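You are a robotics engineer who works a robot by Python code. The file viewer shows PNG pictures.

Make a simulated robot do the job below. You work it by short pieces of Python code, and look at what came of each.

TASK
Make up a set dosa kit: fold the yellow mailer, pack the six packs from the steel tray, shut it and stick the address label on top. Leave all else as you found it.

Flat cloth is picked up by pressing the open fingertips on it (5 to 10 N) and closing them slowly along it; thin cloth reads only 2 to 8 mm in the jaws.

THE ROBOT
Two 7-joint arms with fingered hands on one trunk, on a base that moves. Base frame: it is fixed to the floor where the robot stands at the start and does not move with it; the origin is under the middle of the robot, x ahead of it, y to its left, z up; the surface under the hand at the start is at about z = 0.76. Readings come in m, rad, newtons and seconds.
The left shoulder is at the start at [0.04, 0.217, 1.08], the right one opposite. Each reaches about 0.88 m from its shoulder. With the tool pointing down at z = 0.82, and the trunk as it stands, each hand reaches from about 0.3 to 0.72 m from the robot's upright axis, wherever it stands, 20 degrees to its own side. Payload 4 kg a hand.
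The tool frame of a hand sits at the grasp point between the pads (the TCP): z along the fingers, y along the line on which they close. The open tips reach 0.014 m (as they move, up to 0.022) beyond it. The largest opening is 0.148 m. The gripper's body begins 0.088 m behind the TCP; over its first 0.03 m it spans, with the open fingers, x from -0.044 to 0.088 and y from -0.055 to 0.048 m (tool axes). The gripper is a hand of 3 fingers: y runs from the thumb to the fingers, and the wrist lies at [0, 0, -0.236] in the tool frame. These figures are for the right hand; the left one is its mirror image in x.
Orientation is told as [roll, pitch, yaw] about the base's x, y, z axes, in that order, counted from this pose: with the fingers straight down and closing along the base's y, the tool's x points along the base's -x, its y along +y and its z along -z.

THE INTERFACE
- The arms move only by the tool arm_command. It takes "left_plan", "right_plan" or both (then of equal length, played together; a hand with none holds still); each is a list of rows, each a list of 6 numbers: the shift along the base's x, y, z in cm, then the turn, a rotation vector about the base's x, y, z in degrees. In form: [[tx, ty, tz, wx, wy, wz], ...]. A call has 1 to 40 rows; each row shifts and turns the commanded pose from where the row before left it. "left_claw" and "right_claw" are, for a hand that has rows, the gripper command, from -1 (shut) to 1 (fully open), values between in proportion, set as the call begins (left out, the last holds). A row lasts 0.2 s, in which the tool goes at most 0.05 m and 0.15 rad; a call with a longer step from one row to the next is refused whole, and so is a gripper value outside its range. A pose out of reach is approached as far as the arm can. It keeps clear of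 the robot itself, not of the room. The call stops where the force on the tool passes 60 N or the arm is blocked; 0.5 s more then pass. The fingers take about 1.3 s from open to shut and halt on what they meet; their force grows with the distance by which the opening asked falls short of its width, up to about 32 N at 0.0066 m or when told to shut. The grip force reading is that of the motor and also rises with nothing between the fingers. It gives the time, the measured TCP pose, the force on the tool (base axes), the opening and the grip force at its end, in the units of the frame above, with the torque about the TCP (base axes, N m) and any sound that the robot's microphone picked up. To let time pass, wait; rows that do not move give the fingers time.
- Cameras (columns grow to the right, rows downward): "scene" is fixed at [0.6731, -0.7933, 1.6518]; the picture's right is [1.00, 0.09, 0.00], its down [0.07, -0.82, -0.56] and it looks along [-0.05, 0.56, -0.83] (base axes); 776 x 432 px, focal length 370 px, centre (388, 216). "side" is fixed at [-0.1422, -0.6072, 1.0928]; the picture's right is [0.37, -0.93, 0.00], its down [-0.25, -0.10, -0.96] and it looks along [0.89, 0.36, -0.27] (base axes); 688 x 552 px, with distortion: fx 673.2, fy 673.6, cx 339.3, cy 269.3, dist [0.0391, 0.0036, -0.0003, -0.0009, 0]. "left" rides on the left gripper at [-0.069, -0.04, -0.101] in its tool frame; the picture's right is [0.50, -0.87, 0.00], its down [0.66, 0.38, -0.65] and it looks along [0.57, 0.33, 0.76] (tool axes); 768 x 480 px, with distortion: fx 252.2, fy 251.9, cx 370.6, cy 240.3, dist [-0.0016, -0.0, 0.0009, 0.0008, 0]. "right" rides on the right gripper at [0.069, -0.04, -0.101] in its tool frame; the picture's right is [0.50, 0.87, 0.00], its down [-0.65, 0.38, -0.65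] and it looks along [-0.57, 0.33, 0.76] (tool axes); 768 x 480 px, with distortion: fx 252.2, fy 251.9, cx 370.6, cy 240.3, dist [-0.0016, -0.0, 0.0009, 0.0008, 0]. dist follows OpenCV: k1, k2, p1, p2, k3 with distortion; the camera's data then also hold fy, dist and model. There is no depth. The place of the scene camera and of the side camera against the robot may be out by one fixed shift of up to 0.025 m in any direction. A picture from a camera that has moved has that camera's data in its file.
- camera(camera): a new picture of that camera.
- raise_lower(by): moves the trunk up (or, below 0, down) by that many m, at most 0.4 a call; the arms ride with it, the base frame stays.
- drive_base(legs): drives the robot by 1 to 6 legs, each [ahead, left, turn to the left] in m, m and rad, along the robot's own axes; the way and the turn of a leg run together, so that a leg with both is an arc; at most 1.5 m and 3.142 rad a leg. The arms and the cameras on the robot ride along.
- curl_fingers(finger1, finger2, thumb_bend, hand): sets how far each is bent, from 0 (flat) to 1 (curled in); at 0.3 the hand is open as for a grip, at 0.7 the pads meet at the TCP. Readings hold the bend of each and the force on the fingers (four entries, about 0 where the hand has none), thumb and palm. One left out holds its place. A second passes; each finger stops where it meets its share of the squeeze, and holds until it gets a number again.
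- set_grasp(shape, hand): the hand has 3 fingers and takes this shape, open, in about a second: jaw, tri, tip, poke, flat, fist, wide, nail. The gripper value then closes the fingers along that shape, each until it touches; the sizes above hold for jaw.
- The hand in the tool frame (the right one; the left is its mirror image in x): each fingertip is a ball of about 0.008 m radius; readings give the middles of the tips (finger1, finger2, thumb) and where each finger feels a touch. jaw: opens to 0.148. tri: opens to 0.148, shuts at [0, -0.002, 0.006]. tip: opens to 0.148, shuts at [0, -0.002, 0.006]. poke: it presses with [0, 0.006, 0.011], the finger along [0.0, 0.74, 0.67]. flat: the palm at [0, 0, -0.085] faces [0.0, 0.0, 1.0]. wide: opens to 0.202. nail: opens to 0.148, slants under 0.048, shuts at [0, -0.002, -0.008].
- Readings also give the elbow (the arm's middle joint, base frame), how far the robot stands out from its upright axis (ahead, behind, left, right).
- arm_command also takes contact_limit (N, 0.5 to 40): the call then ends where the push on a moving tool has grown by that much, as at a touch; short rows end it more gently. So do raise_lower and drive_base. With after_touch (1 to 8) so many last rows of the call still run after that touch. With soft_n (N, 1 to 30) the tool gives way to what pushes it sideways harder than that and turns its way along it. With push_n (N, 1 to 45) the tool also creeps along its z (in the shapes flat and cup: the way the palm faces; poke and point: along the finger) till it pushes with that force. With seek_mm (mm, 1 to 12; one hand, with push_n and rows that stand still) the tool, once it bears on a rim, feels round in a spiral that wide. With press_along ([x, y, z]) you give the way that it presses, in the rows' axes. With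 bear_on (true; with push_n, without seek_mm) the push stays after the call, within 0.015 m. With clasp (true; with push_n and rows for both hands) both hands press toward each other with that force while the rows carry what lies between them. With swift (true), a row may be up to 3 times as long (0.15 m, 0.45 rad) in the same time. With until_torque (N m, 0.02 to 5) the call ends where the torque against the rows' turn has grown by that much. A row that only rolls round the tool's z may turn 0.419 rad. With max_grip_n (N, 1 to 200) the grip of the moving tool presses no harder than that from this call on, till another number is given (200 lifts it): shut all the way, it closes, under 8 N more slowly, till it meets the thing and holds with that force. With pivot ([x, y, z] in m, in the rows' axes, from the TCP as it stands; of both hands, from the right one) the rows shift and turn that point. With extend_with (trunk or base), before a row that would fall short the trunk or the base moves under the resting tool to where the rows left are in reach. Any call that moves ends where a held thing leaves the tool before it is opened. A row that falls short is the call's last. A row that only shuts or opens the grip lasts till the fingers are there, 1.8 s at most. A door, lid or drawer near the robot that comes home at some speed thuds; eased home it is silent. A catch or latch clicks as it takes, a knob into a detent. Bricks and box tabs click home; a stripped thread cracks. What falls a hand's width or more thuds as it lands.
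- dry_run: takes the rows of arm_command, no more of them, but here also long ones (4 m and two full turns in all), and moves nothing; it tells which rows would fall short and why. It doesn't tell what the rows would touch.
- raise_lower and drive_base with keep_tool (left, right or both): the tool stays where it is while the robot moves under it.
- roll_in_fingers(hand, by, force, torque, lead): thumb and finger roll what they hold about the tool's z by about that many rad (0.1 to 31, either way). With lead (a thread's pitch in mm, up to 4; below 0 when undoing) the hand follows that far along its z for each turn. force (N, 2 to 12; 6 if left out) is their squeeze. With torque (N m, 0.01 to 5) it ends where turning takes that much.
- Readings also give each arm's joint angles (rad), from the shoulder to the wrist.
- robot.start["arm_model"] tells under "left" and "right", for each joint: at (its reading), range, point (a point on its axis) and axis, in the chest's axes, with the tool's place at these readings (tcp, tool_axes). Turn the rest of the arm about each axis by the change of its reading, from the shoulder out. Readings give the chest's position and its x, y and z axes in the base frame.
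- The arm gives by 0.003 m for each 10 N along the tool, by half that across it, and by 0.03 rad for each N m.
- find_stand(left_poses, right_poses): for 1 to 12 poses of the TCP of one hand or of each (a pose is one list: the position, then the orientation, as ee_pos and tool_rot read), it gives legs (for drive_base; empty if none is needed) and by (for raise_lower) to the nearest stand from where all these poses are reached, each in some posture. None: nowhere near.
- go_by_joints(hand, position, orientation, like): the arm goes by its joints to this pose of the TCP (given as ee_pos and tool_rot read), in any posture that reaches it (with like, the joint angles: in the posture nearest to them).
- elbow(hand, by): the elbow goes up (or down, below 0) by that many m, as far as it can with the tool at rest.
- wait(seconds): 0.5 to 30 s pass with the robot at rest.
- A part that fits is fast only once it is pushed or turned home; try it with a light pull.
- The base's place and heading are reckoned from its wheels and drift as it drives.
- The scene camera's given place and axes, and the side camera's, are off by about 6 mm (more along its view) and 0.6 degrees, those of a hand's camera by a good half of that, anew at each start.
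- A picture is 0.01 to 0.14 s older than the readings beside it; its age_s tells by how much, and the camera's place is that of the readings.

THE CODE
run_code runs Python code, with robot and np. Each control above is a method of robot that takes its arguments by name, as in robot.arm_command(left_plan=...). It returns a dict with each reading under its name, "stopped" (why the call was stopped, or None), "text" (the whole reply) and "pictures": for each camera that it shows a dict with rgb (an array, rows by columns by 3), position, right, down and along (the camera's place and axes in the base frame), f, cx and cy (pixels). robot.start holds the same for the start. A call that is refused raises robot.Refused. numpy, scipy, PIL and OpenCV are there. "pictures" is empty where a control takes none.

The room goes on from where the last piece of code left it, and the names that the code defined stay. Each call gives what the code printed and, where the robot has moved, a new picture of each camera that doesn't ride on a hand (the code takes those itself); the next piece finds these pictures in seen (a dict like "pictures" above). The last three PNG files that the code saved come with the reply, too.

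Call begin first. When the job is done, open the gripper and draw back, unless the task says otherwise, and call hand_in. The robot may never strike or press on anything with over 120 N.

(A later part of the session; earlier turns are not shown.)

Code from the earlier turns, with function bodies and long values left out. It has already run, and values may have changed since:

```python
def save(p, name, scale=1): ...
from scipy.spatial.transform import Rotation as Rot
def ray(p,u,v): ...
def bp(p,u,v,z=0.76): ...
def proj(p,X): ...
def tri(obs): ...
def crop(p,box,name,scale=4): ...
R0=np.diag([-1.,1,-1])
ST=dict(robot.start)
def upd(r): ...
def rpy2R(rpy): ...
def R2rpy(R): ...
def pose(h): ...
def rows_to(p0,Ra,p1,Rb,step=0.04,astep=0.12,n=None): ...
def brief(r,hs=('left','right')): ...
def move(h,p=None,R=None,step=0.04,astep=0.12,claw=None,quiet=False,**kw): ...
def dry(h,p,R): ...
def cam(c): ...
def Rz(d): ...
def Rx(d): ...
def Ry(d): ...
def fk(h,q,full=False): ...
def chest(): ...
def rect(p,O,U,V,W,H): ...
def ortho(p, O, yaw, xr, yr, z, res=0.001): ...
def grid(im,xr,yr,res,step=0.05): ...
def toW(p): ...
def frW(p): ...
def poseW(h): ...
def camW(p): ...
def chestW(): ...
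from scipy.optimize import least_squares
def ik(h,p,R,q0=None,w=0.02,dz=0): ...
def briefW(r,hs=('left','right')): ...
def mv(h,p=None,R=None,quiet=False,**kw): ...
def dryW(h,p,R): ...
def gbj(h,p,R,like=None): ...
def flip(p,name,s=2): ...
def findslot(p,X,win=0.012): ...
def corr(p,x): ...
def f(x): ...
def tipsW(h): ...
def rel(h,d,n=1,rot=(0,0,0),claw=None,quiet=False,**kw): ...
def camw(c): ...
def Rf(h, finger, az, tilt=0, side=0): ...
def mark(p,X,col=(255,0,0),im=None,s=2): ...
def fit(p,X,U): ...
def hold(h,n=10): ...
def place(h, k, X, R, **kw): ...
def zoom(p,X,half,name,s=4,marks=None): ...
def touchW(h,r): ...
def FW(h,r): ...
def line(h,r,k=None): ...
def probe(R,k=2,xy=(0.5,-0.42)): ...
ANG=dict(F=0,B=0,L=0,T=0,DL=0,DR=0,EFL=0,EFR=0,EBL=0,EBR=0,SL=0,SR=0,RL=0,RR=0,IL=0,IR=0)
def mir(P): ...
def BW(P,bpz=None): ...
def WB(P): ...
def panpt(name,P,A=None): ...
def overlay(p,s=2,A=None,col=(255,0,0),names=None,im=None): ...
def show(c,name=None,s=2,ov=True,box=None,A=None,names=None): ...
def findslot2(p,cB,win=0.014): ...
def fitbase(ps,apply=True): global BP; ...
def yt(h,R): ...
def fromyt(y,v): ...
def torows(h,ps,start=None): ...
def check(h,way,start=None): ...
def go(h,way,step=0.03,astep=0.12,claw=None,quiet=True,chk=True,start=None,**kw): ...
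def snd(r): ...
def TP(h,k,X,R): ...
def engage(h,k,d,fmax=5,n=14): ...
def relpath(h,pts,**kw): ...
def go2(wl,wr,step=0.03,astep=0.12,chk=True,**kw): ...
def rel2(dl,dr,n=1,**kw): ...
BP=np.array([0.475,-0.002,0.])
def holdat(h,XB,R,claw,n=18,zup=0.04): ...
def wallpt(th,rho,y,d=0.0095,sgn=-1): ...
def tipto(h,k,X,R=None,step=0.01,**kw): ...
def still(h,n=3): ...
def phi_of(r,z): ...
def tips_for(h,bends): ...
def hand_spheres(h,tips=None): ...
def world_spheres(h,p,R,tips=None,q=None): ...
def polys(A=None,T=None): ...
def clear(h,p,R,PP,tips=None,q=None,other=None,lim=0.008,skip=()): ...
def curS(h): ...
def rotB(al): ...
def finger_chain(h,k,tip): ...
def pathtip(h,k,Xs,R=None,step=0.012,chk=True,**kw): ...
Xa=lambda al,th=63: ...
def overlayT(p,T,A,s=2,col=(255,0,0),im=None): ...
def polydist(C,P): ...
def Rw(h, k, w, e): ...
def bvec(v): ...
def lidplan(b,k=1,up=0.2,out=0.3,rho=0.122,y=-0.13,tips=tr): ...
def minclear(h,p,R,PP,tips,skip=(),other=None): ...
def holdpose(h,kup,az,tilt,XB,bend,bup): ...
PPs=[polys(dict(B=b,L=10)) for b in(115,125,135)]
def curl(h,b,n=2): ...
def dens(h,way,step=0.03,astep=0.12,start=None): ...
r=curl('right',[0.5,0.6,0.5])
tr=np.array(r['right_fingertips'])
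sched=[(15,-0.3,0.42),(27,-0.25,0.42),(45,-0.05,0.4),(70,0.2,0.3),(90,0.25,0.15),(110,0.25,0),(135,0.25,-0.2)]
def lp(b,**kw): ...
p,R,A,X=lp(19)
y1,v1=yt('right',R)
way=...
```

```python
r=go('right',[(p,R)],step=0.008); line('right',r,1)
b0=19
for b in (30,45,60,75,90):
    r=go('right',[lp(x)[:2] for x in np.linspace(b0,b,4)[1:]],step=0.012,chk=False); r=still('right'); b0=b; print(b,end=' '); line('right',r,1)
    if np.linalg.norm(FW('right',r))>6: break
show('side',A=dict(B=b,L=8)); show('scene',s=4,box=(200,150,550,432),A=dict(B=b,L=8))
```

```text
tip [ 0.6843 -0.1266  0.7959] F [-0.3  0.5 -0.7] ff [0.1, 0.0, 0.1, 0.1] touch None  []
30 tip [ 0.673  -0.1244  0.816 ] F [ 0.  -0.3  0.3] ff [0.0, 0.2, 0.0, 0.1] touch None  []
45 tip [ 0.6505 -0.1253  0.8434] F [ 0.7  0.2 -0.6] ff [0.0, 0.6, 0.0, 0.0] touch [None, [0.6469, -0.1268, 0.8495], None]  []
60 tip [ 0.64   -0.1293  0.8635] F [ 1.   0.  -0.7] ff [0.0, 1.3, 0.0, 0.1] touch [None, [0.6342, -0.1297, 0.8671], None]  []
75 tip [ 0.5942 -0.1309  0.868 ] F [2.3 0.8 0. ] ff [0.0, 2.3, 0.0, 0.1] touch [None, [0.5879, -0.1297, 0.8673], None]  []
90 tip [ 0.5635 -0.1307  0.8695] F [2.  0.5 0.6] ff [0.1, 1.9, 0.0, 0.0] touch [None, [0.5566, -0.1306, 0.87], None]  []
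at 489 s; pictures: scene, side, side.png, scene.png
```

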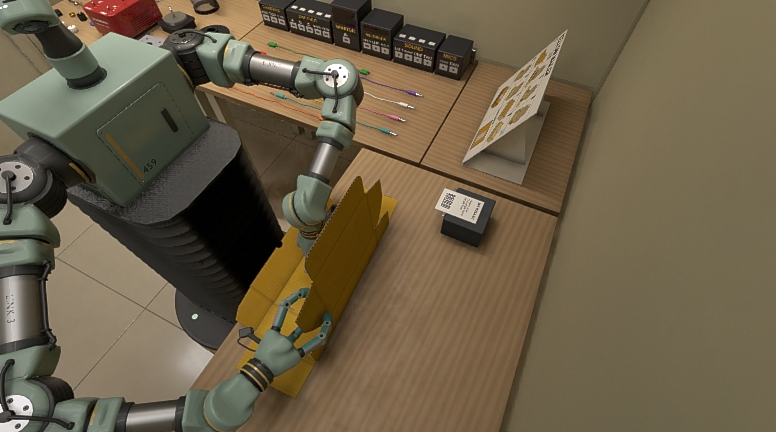

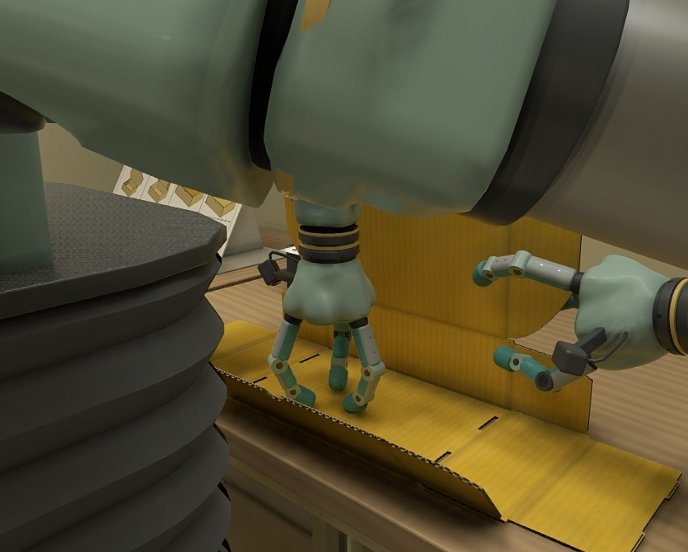

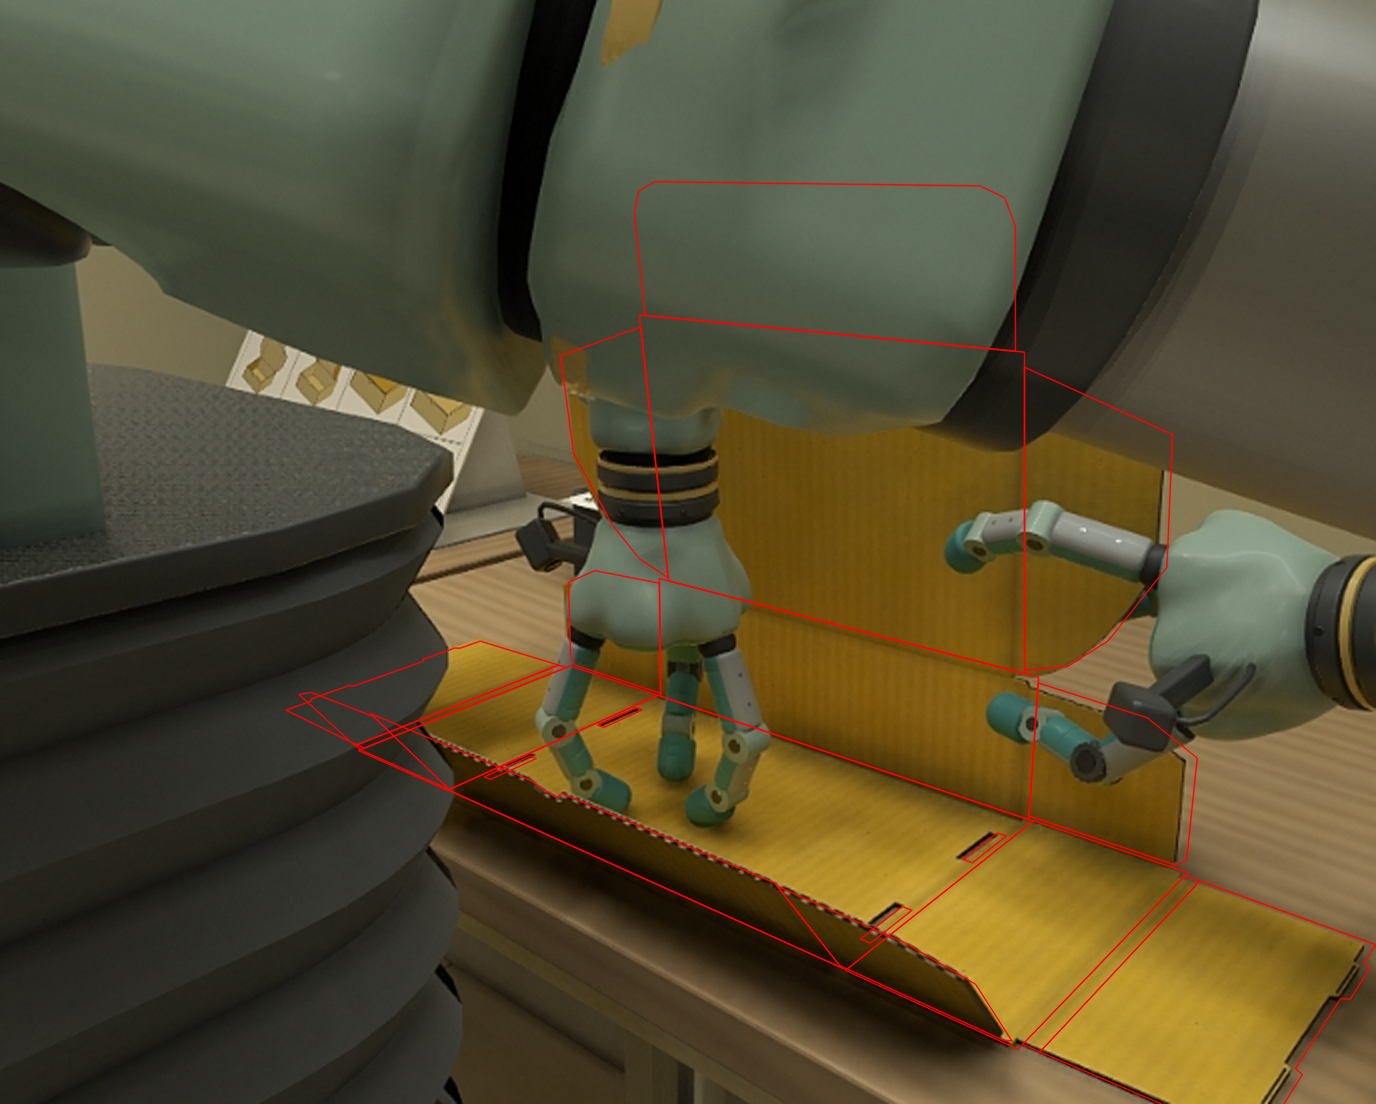

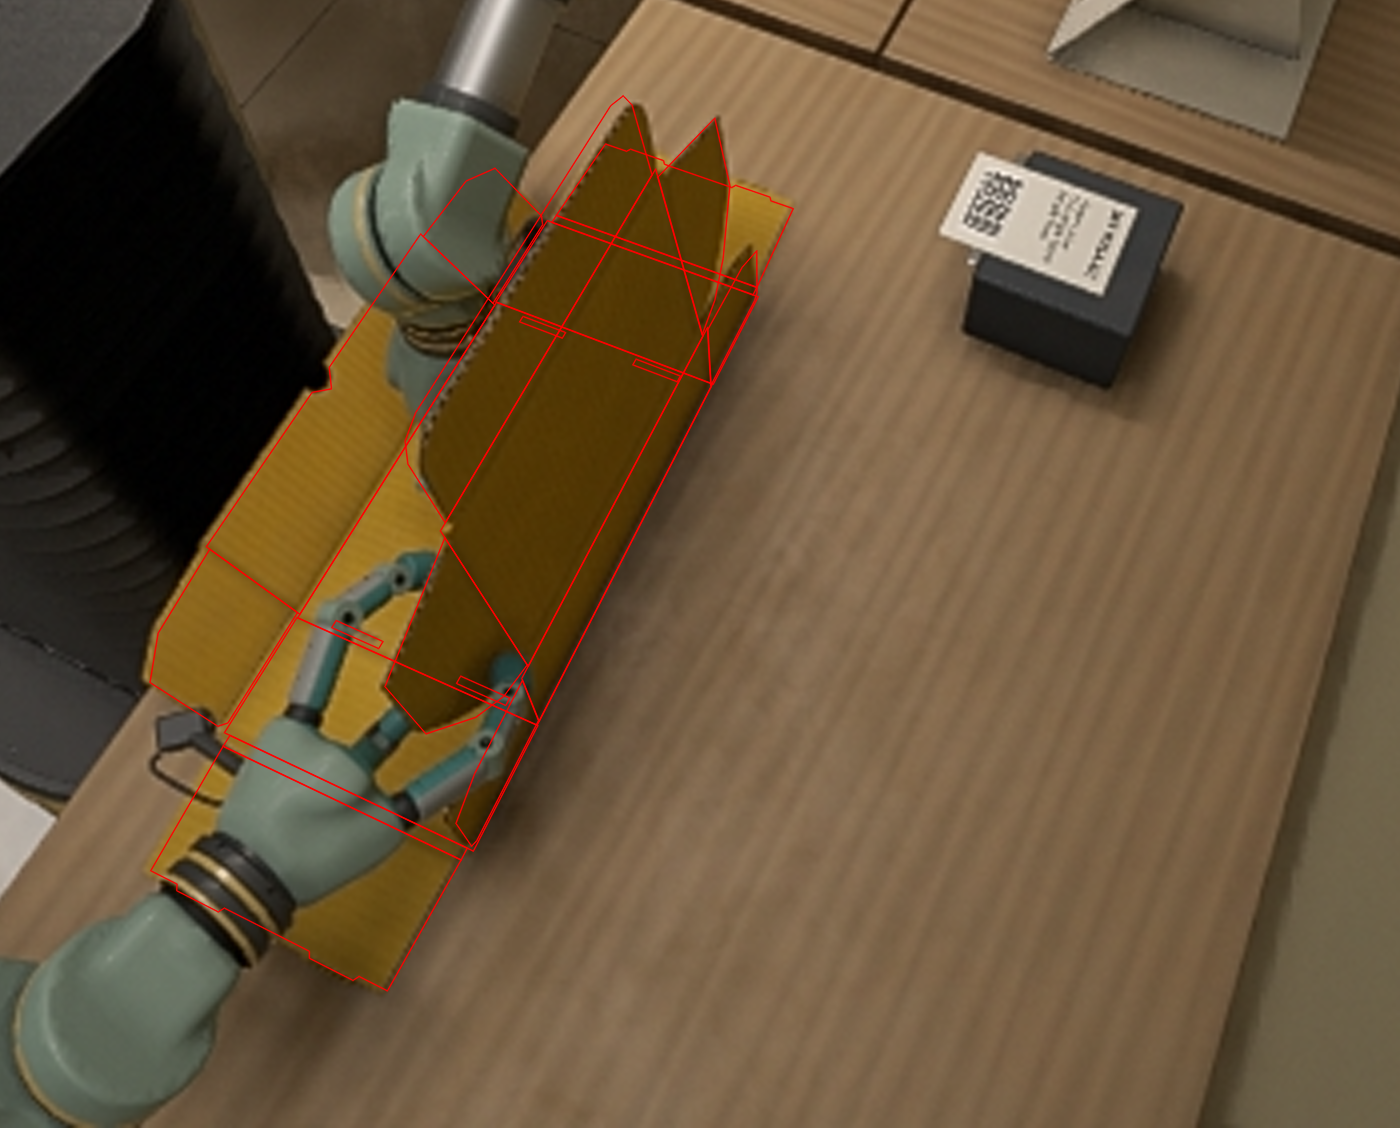

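```python
p,R,A,X=lp(90); pm,Rm=poseW('right')
print(p,pm,X,np.degrees(Rot.from_matrix(Rm@R.T).as_rotvec()),ST['right_fingertips'],ST['right_joint angles'],chestW()[0]); print(r['text'])
```

```text
[ 0.5412 -0.1322  0.8813] [ 0.5399 -0.131   0.8807] [ 0.5676 -0.1294  0.8837] [-0.0334 -0.3743  0.1049] [[0.0386, 0.0225, 0.0062], [-0.0253, -0.0018, 0.0061], [0.0003, -0.0449, 0.0065]] [1.105, 0.883, -1.473, 1.454, -0.538, 0.93, 1.466] [ 0.0021 -0.0042  1.1353]
time_s: 488.6
left_ee_pos: [0.4565, -0.3427, 0.7752]
left_tool_rot: [-0.012, 0.014, 1.738]
left_contact_force: [0.1, -2.4, 27.9]
left_mean force: [0.7, -2.49, 28.39]
left_still pressing with: 28
left_torque: [0.02, -0.1, -0.03]
left_grip_width: 0.0507
left_gripper_force: 1.1
left_shape: jaw
left_bend: [0.62, 0.61, 0.56]
left_finger forces: [8.4, 7.5, 0.1, 0.1, 12.1, 0.1]
left_fingertips: [[-0.0219, 0.0115, 0.002], [0.0226, 0.0128, 0.0033], [0.0004, -0.0275, 0.0032]]
left_touch: [[-0.0187, 0.0139, 0.0107], [0.0196, 0.0158, 0.0102], [-0.0039, -0.0291, 0.0121]]
left_joint angles: [1.588, 0.237, -2.009, 1.754, -2.033, 1.339, 1.679]
left_elbow: [0.4995, -0.0907, 1.1277]
right_ee_pos: [0.4887, -0.5188, 0.8807]
right_tool_rot: [1.339, 0.331, -0.58]
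right_contact_force: [1.7, -0.5, 1.4]
right_mean force: [2.0, -0.26, 0.64]
right_torque: [-0.05, -0.03, 0.03]
right_grip_width: 0.0631
right_gripper_force: 1.2
right_shape: fingers
right_bend: [0.5, 0.63, 0.5]
right_finger forces: [0.1, 1.9, 0.1, 0.0, 0.0, 0.0]
right_fingertips: [[0.0386, 0.0225, 0.0062], [-0.0253, -0.0018, 0.0061], [0.0003, -0.0449, 0.0065]]
right_touch: [-, [-0.0188, -0.0038, 0.0051], -]
right_joint angles: [1.105, 0.883, -1.473, 1.454, -0.538, 0.93, 1.466]
right_elbow: [0.1134, -0.7552, 1.0245]
right joints allow a turn about the tool's z of: [2.269, -4.712]
trunk travel left (down, up): [-0.309, 0.197]
robot x, y, heading: [0.0283, -0.2077, -0.351]
stands out: [0.598, 0.276, 0.34, 0.551]
chest position: [0.0288, -0.2125, 1.1353]
chest axes: [[0.9383, -0.3458, -0.0026], [0.3458, 0.9383, 0.0016], [0.0019, -0.0024, 1.0]]
at 489 s; pictures: none, as the robot has not moved
```

```python
r=go('right',[lp(x)[:2] for x in (80,70,60,50,42)],step=0.012,chk=False); r=still('right'); line('right',r,1); print(r['right_fingertips'])
def fitang(p,pts,free,A0=None):
    # pts: list of (panel,(x,y),(u,v)) or with own picture (panel,(x,y),(u,v),pic)
    A0=dict(ANG if A0 is None else {**ANG,**A0})
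    def f(x):
        A={**A0,**dict(zip(free,x))}
        return np.concatenate([proj(t[3] if len(t)>3 else p,BW(panpt(t[0],[t[1]],A)))[0]-t[2] for t in pts])
    s=least_squares(f,[A0[k] for k in free]); print(dict(zip(free,s.x.round(1))),s.fun.round(1)); return dict(zip(free,s.x))
show('side',A=dict(B=48)); show('scene',s=4,box=(200,150,550,432),A=dict(B=48))
```

```text
tip [ 0.645  -0.124   0.8359] F [-0.4 -0.  -0.1] ff [0.1, 0.0, 0.0, 0.1] touch None  []
[[0.0386, 0.0225, 0.0062], [-0.0204, -0.0036, 0.0046], [0.0003, -0.0449, 0.0065]]
at 493 s; pictures: scene, side, side.png, scene.png
```

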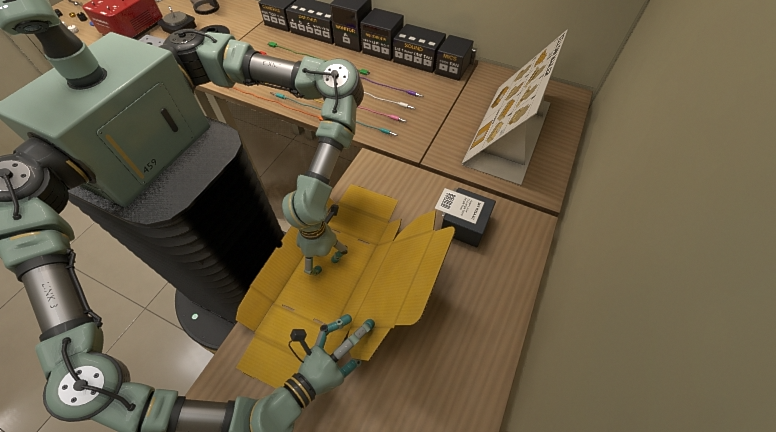

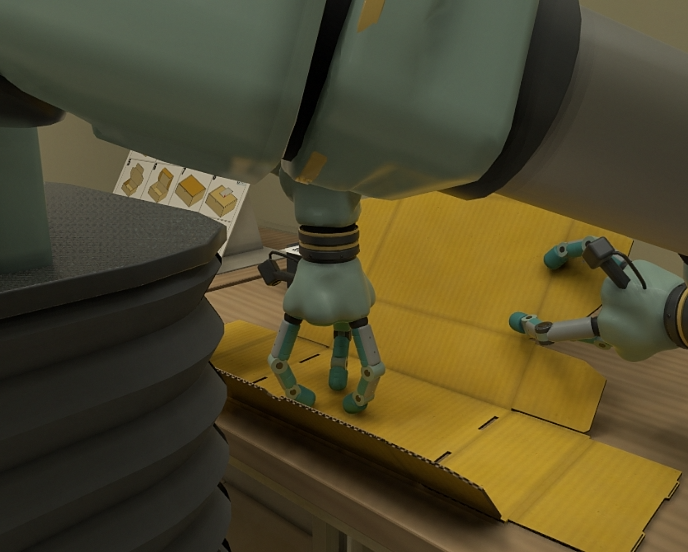

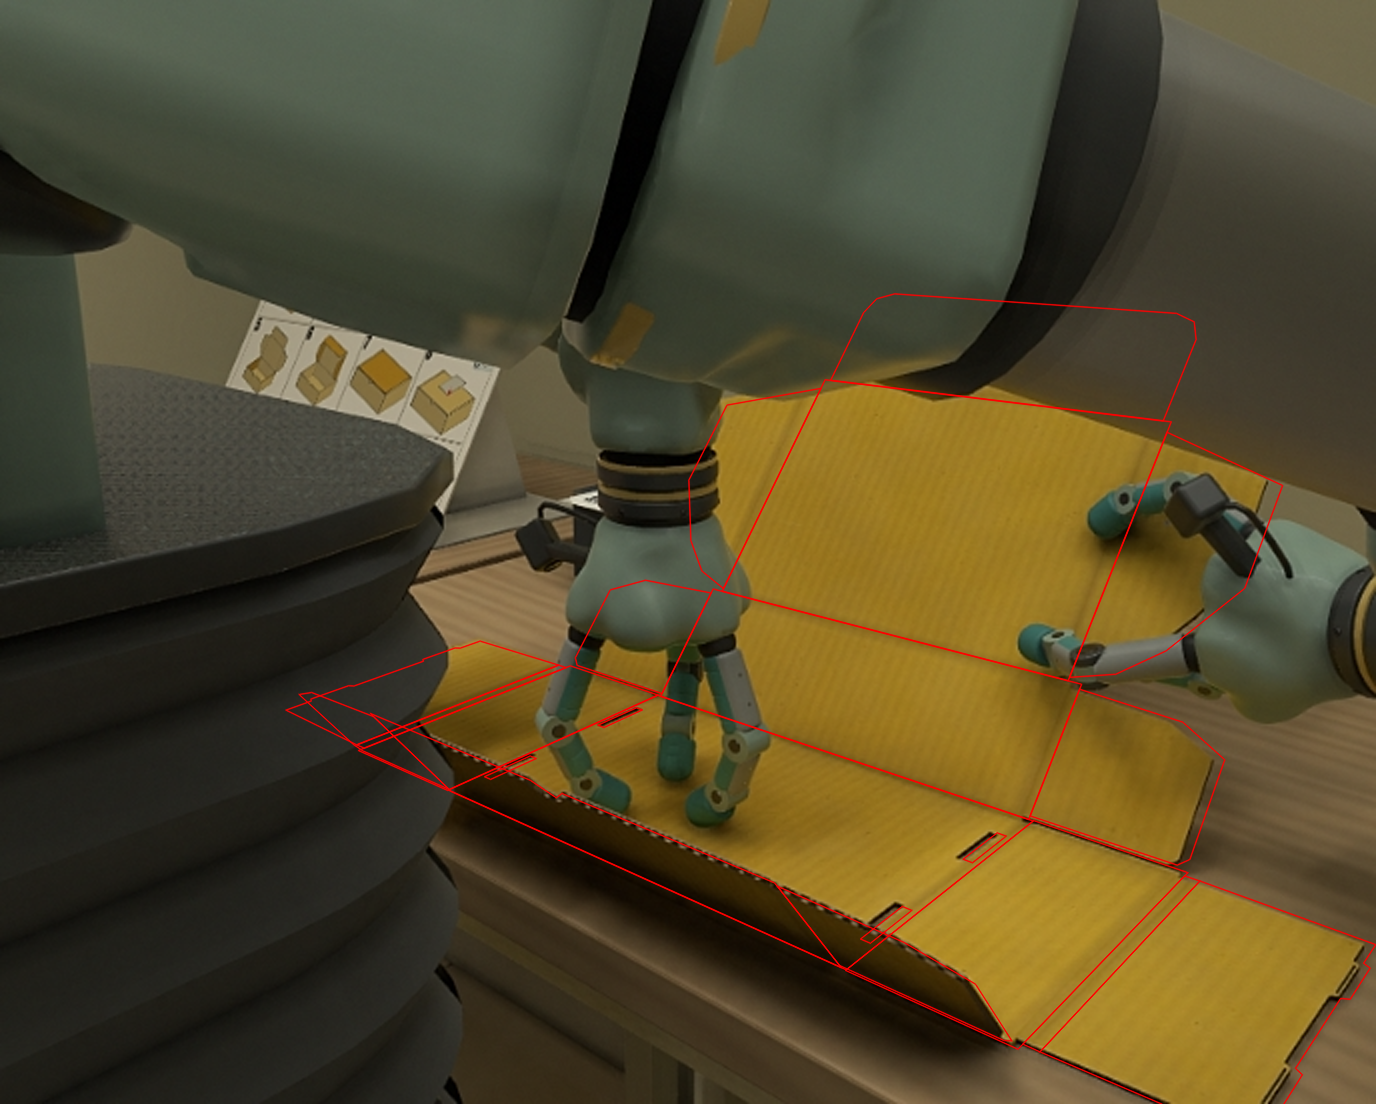

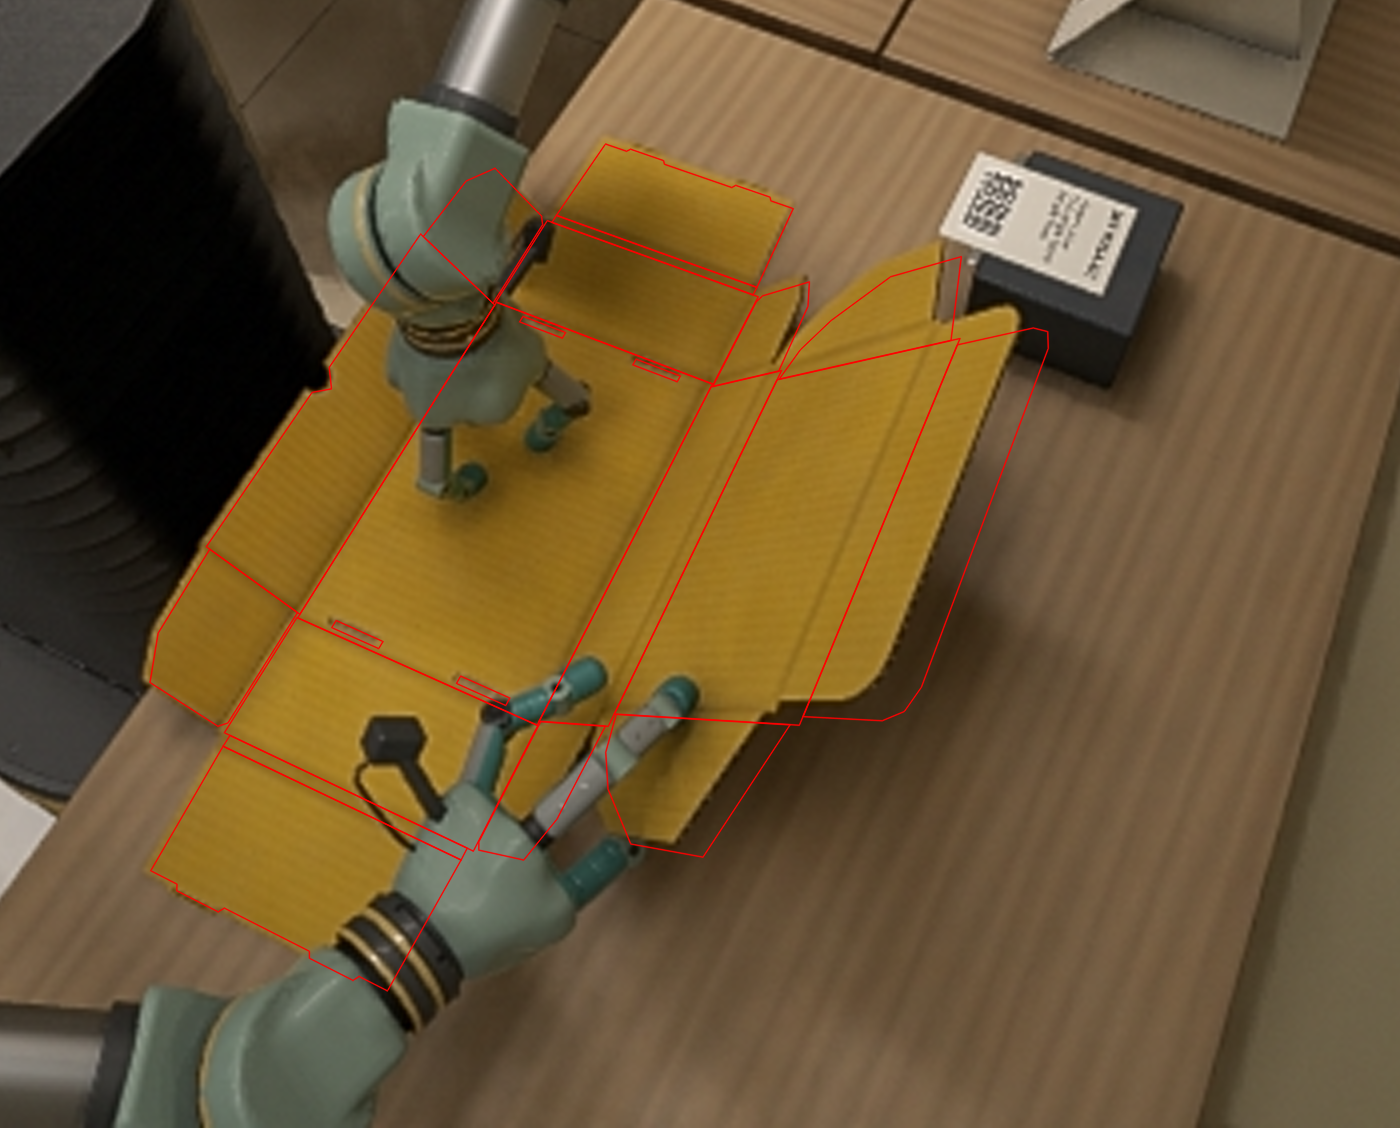

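```python
ANG['B']=53
tl=tips_for('left',[0.41]*3); pL=BW([-0.022,0.252,0.015]); RL=Rz(120+BP[2])@R0
print(WB(pL+np.array(tl)@RL.T))
for b in (90,105,120,135):
    print(b,clear('left',pL,RL,polys(dict(B=b,L=8)),tl,ik('left',pL,RL)[0],lim=0.02,skip=[('f%d%s'%(i,s),k) for i in range(3) for s in('tip','dist','mid') for k in('base','table','SL','RL','IL')]))
rel('left',[0,0,0.04],n=3,quiet=True)
go('left',[(BW([-0.01,0.15,0.08]),RL)])
holdat('left',(-0.022,0.252),RL,0.45,n=30,zup=0.05)
r=curl('right',[0.5,0.6,0.5],1); print(r['right_fingertips'])
```

```text
[[-0.0756  0.283   0.0086]
 [-0.022   0.1901  0.0086]
 [ 0.0316  0.283   0.0086]]
90 
105 
120 
135 f1prox/DL 16
tip [[0.3913, 0.2769, 0.7717], [0.4482, 0.1854, 0.7727], [0.4987, 0.2797, 0.7706]] F [-1.1  2.6 24. ] ff [15.5, 11.8, 4.2, 0.0] touch [[0.3891, 0.2795, 0.7633], [0.4504, 0.1832, 0.7641], [0.5029, 0.2815, 0.7639]]  []
[[0.0386, 0.0225, 0.0062], [-0.023, 0.0129, 0.0065], [0.0003, -0.0449, 0.0065]]
at 504 s; pictures: scene, side
```

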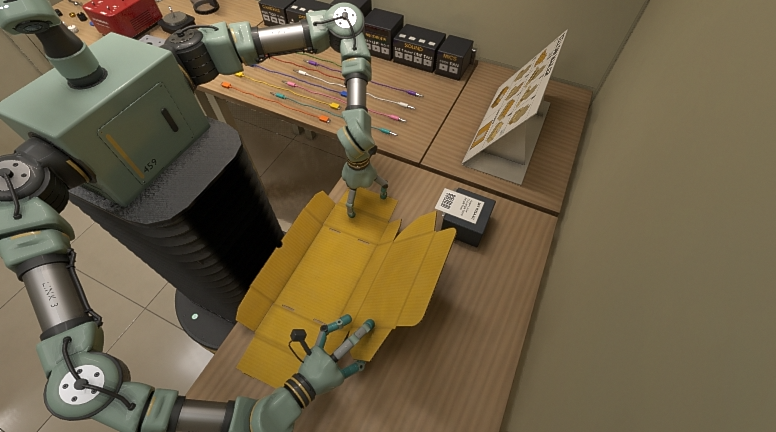

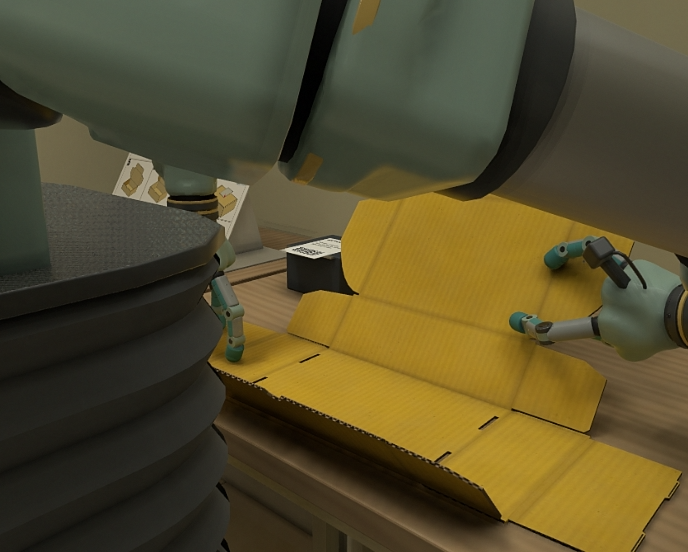

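```python
for b in (110,120,130):
    p,R,A,X=lp(b); print(b,clear('right',p,R,polys(A),tr,lim=0.02,skip=('f1tip','f1dist','f1mid')))
b0=42
for b in (60,75,90,105,120):
    r=go('right',[lp(x)[:2] for x in np.linspace(b0,b,4)[1:]],step=0.012,chk=False); r=still('right'); b0=b; print(b,end=' '); line('right',r,1); print('   ',r['right_fingertips'][1])
    if np.linalg.norm(FW('right',r))>6: break
show('side',A=dict(B=b,L=8)); show('scene',s=4,box=(200,150,550,432),A=dict(B=b,L=8))
```

```text
110 
120 
130 f0prox/DR 17
60 tip [ 0.6302 -0.1267  0.866 ] F [ 0.4  0.1 -0. ] ff [0.0, 0.2, 0.0, 0.0] touch None  []
    [-0.0247, 0.0141, 0.0058]
75 tip [ 0.611  -0.1276  0.8773] F [ 1.   0.2 -0.2] ff [0.0, 0.8, 0.1, 0.0] touch [None, [0.604, -0.128, 0.8798], None]  []
    [-0.0321, 0.0191, 0.0092]
90 tip [ 0.5772 -0.1294  0.8868] F [ 1.7 -0.5 -0.3] ff [0.1, 1.3, 0.0, 0.1] touch [None, [0.5712, -0.1289, 0.8861], None]  []
    [-0.0308, 0.0184, 0.0085]
105 tip [ 0.5443 -0.1269  0.8854] F [ 1.3 -0.6  0.8] ff [0.0, 1.5, 0.0, 0.0] touch [None, [0.5375, -0.1257, 0.884], None]  []
    [-0.0308, 0.0184, 0.0085]
120 tip [ 0.513  -0.1265  0.8754] F [ 1.2 -0.5  1.2] ff [0.0, 1.6, 0.0, 0.0] touch [None, [0.5067, -0.1261, 0.8714], None]  []
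    [-0.0308, 0.0192, 0.0087]
at 517 s; pictures: scene, side, side.png, scene.png
```

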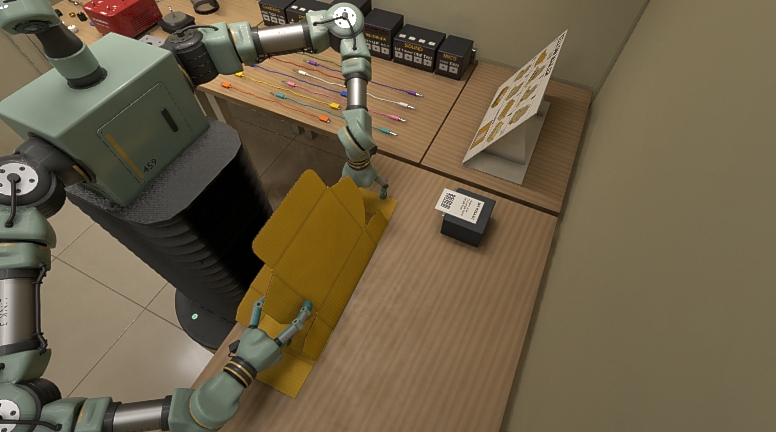

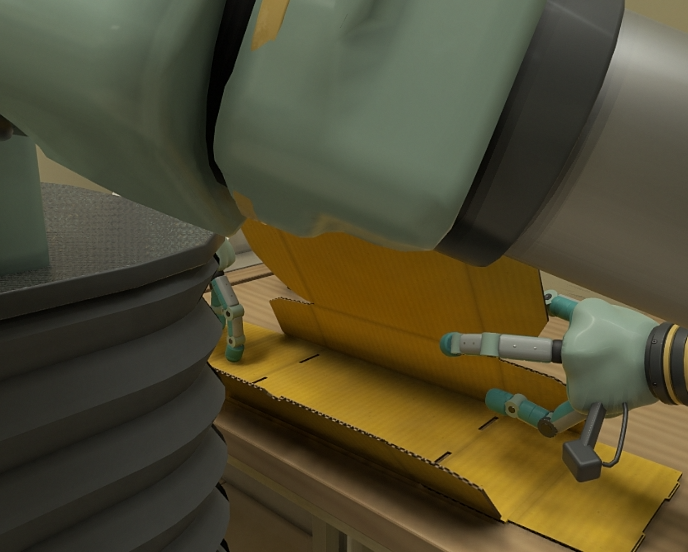

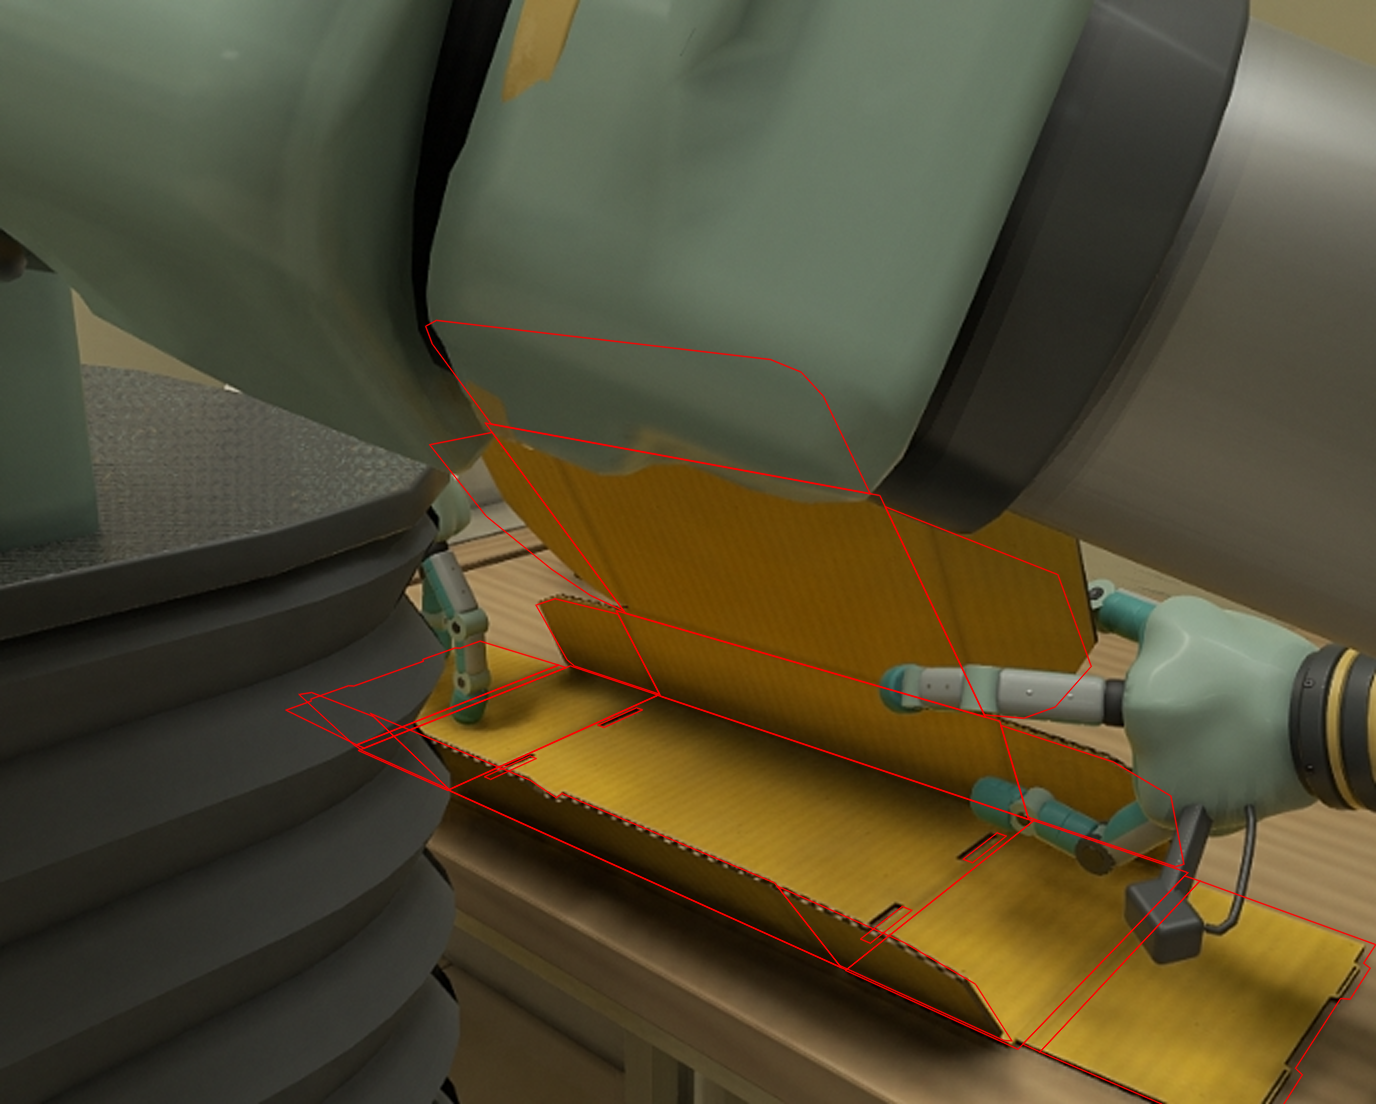

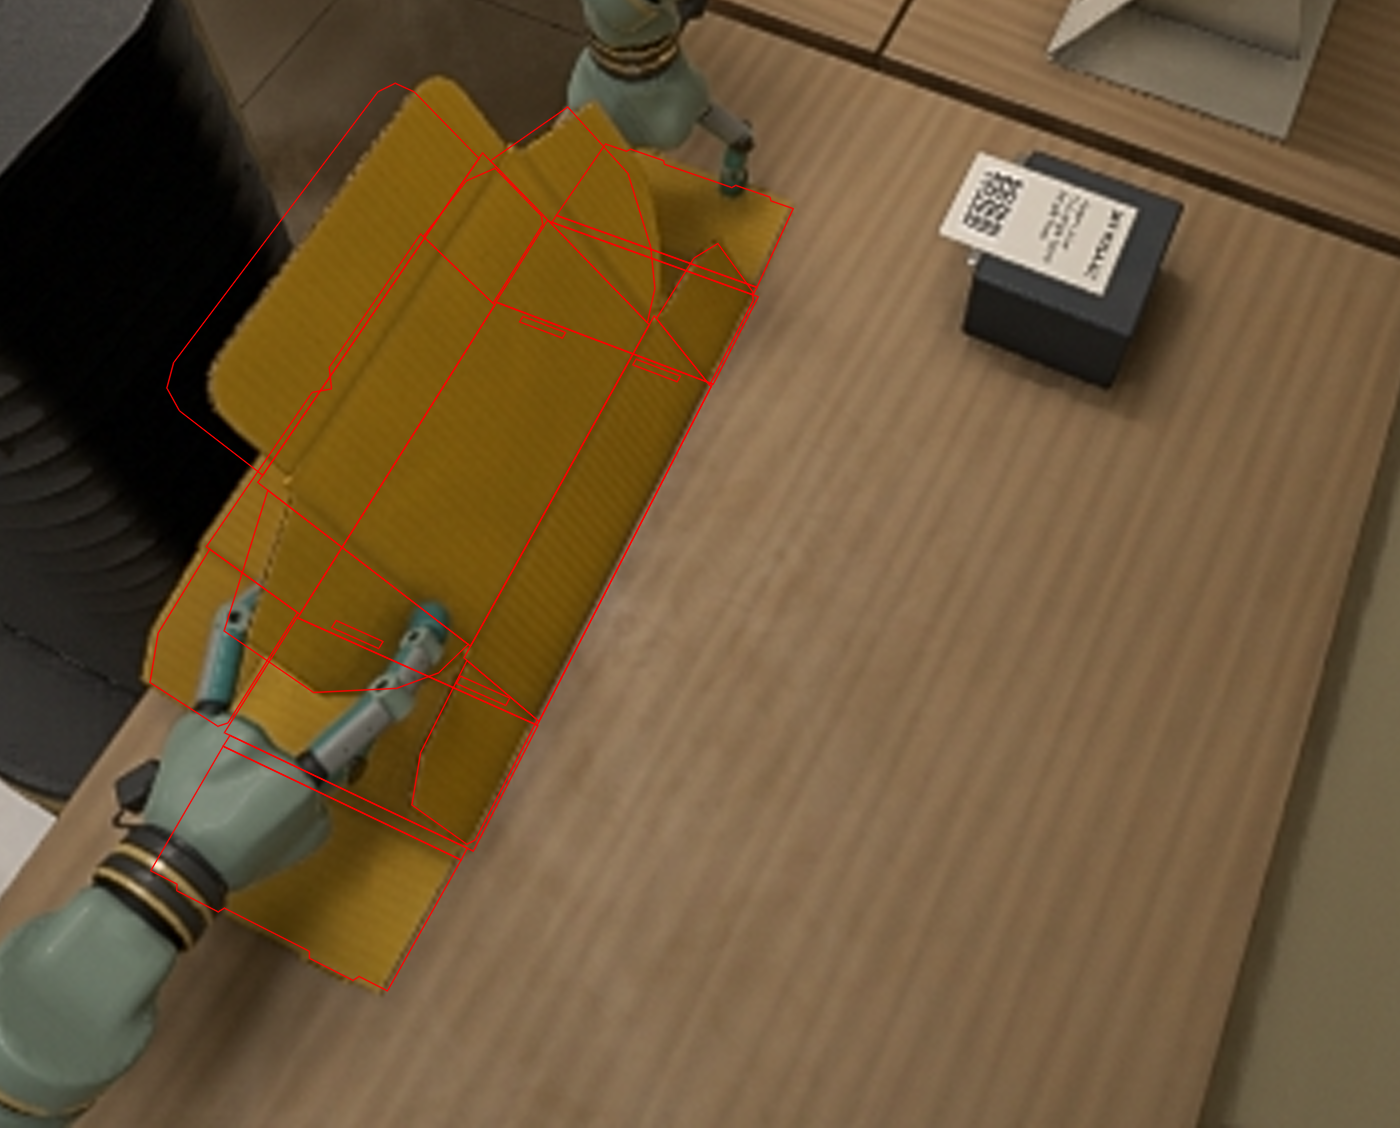

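```python
r=go('right',[lp(x)[:2] for x in (112,104,96,88,82,78)],step=0.01,chk=False); r=still('right'); line('right',r,1)
robot.wait(seconds=2)
show('side',A=dict(B=86)); show('scene',s=4,box=(200,150,550,432),A=dict(B=86))
```

```text
tip [ 0.5999 -0.1247  0.8811] F [-0.2 -0.2  0.1] ff [0.1, 0.1, 0.1, 0.0] touch None  []
at 523 s; pictures: scene, side, side.png, scene.png
```

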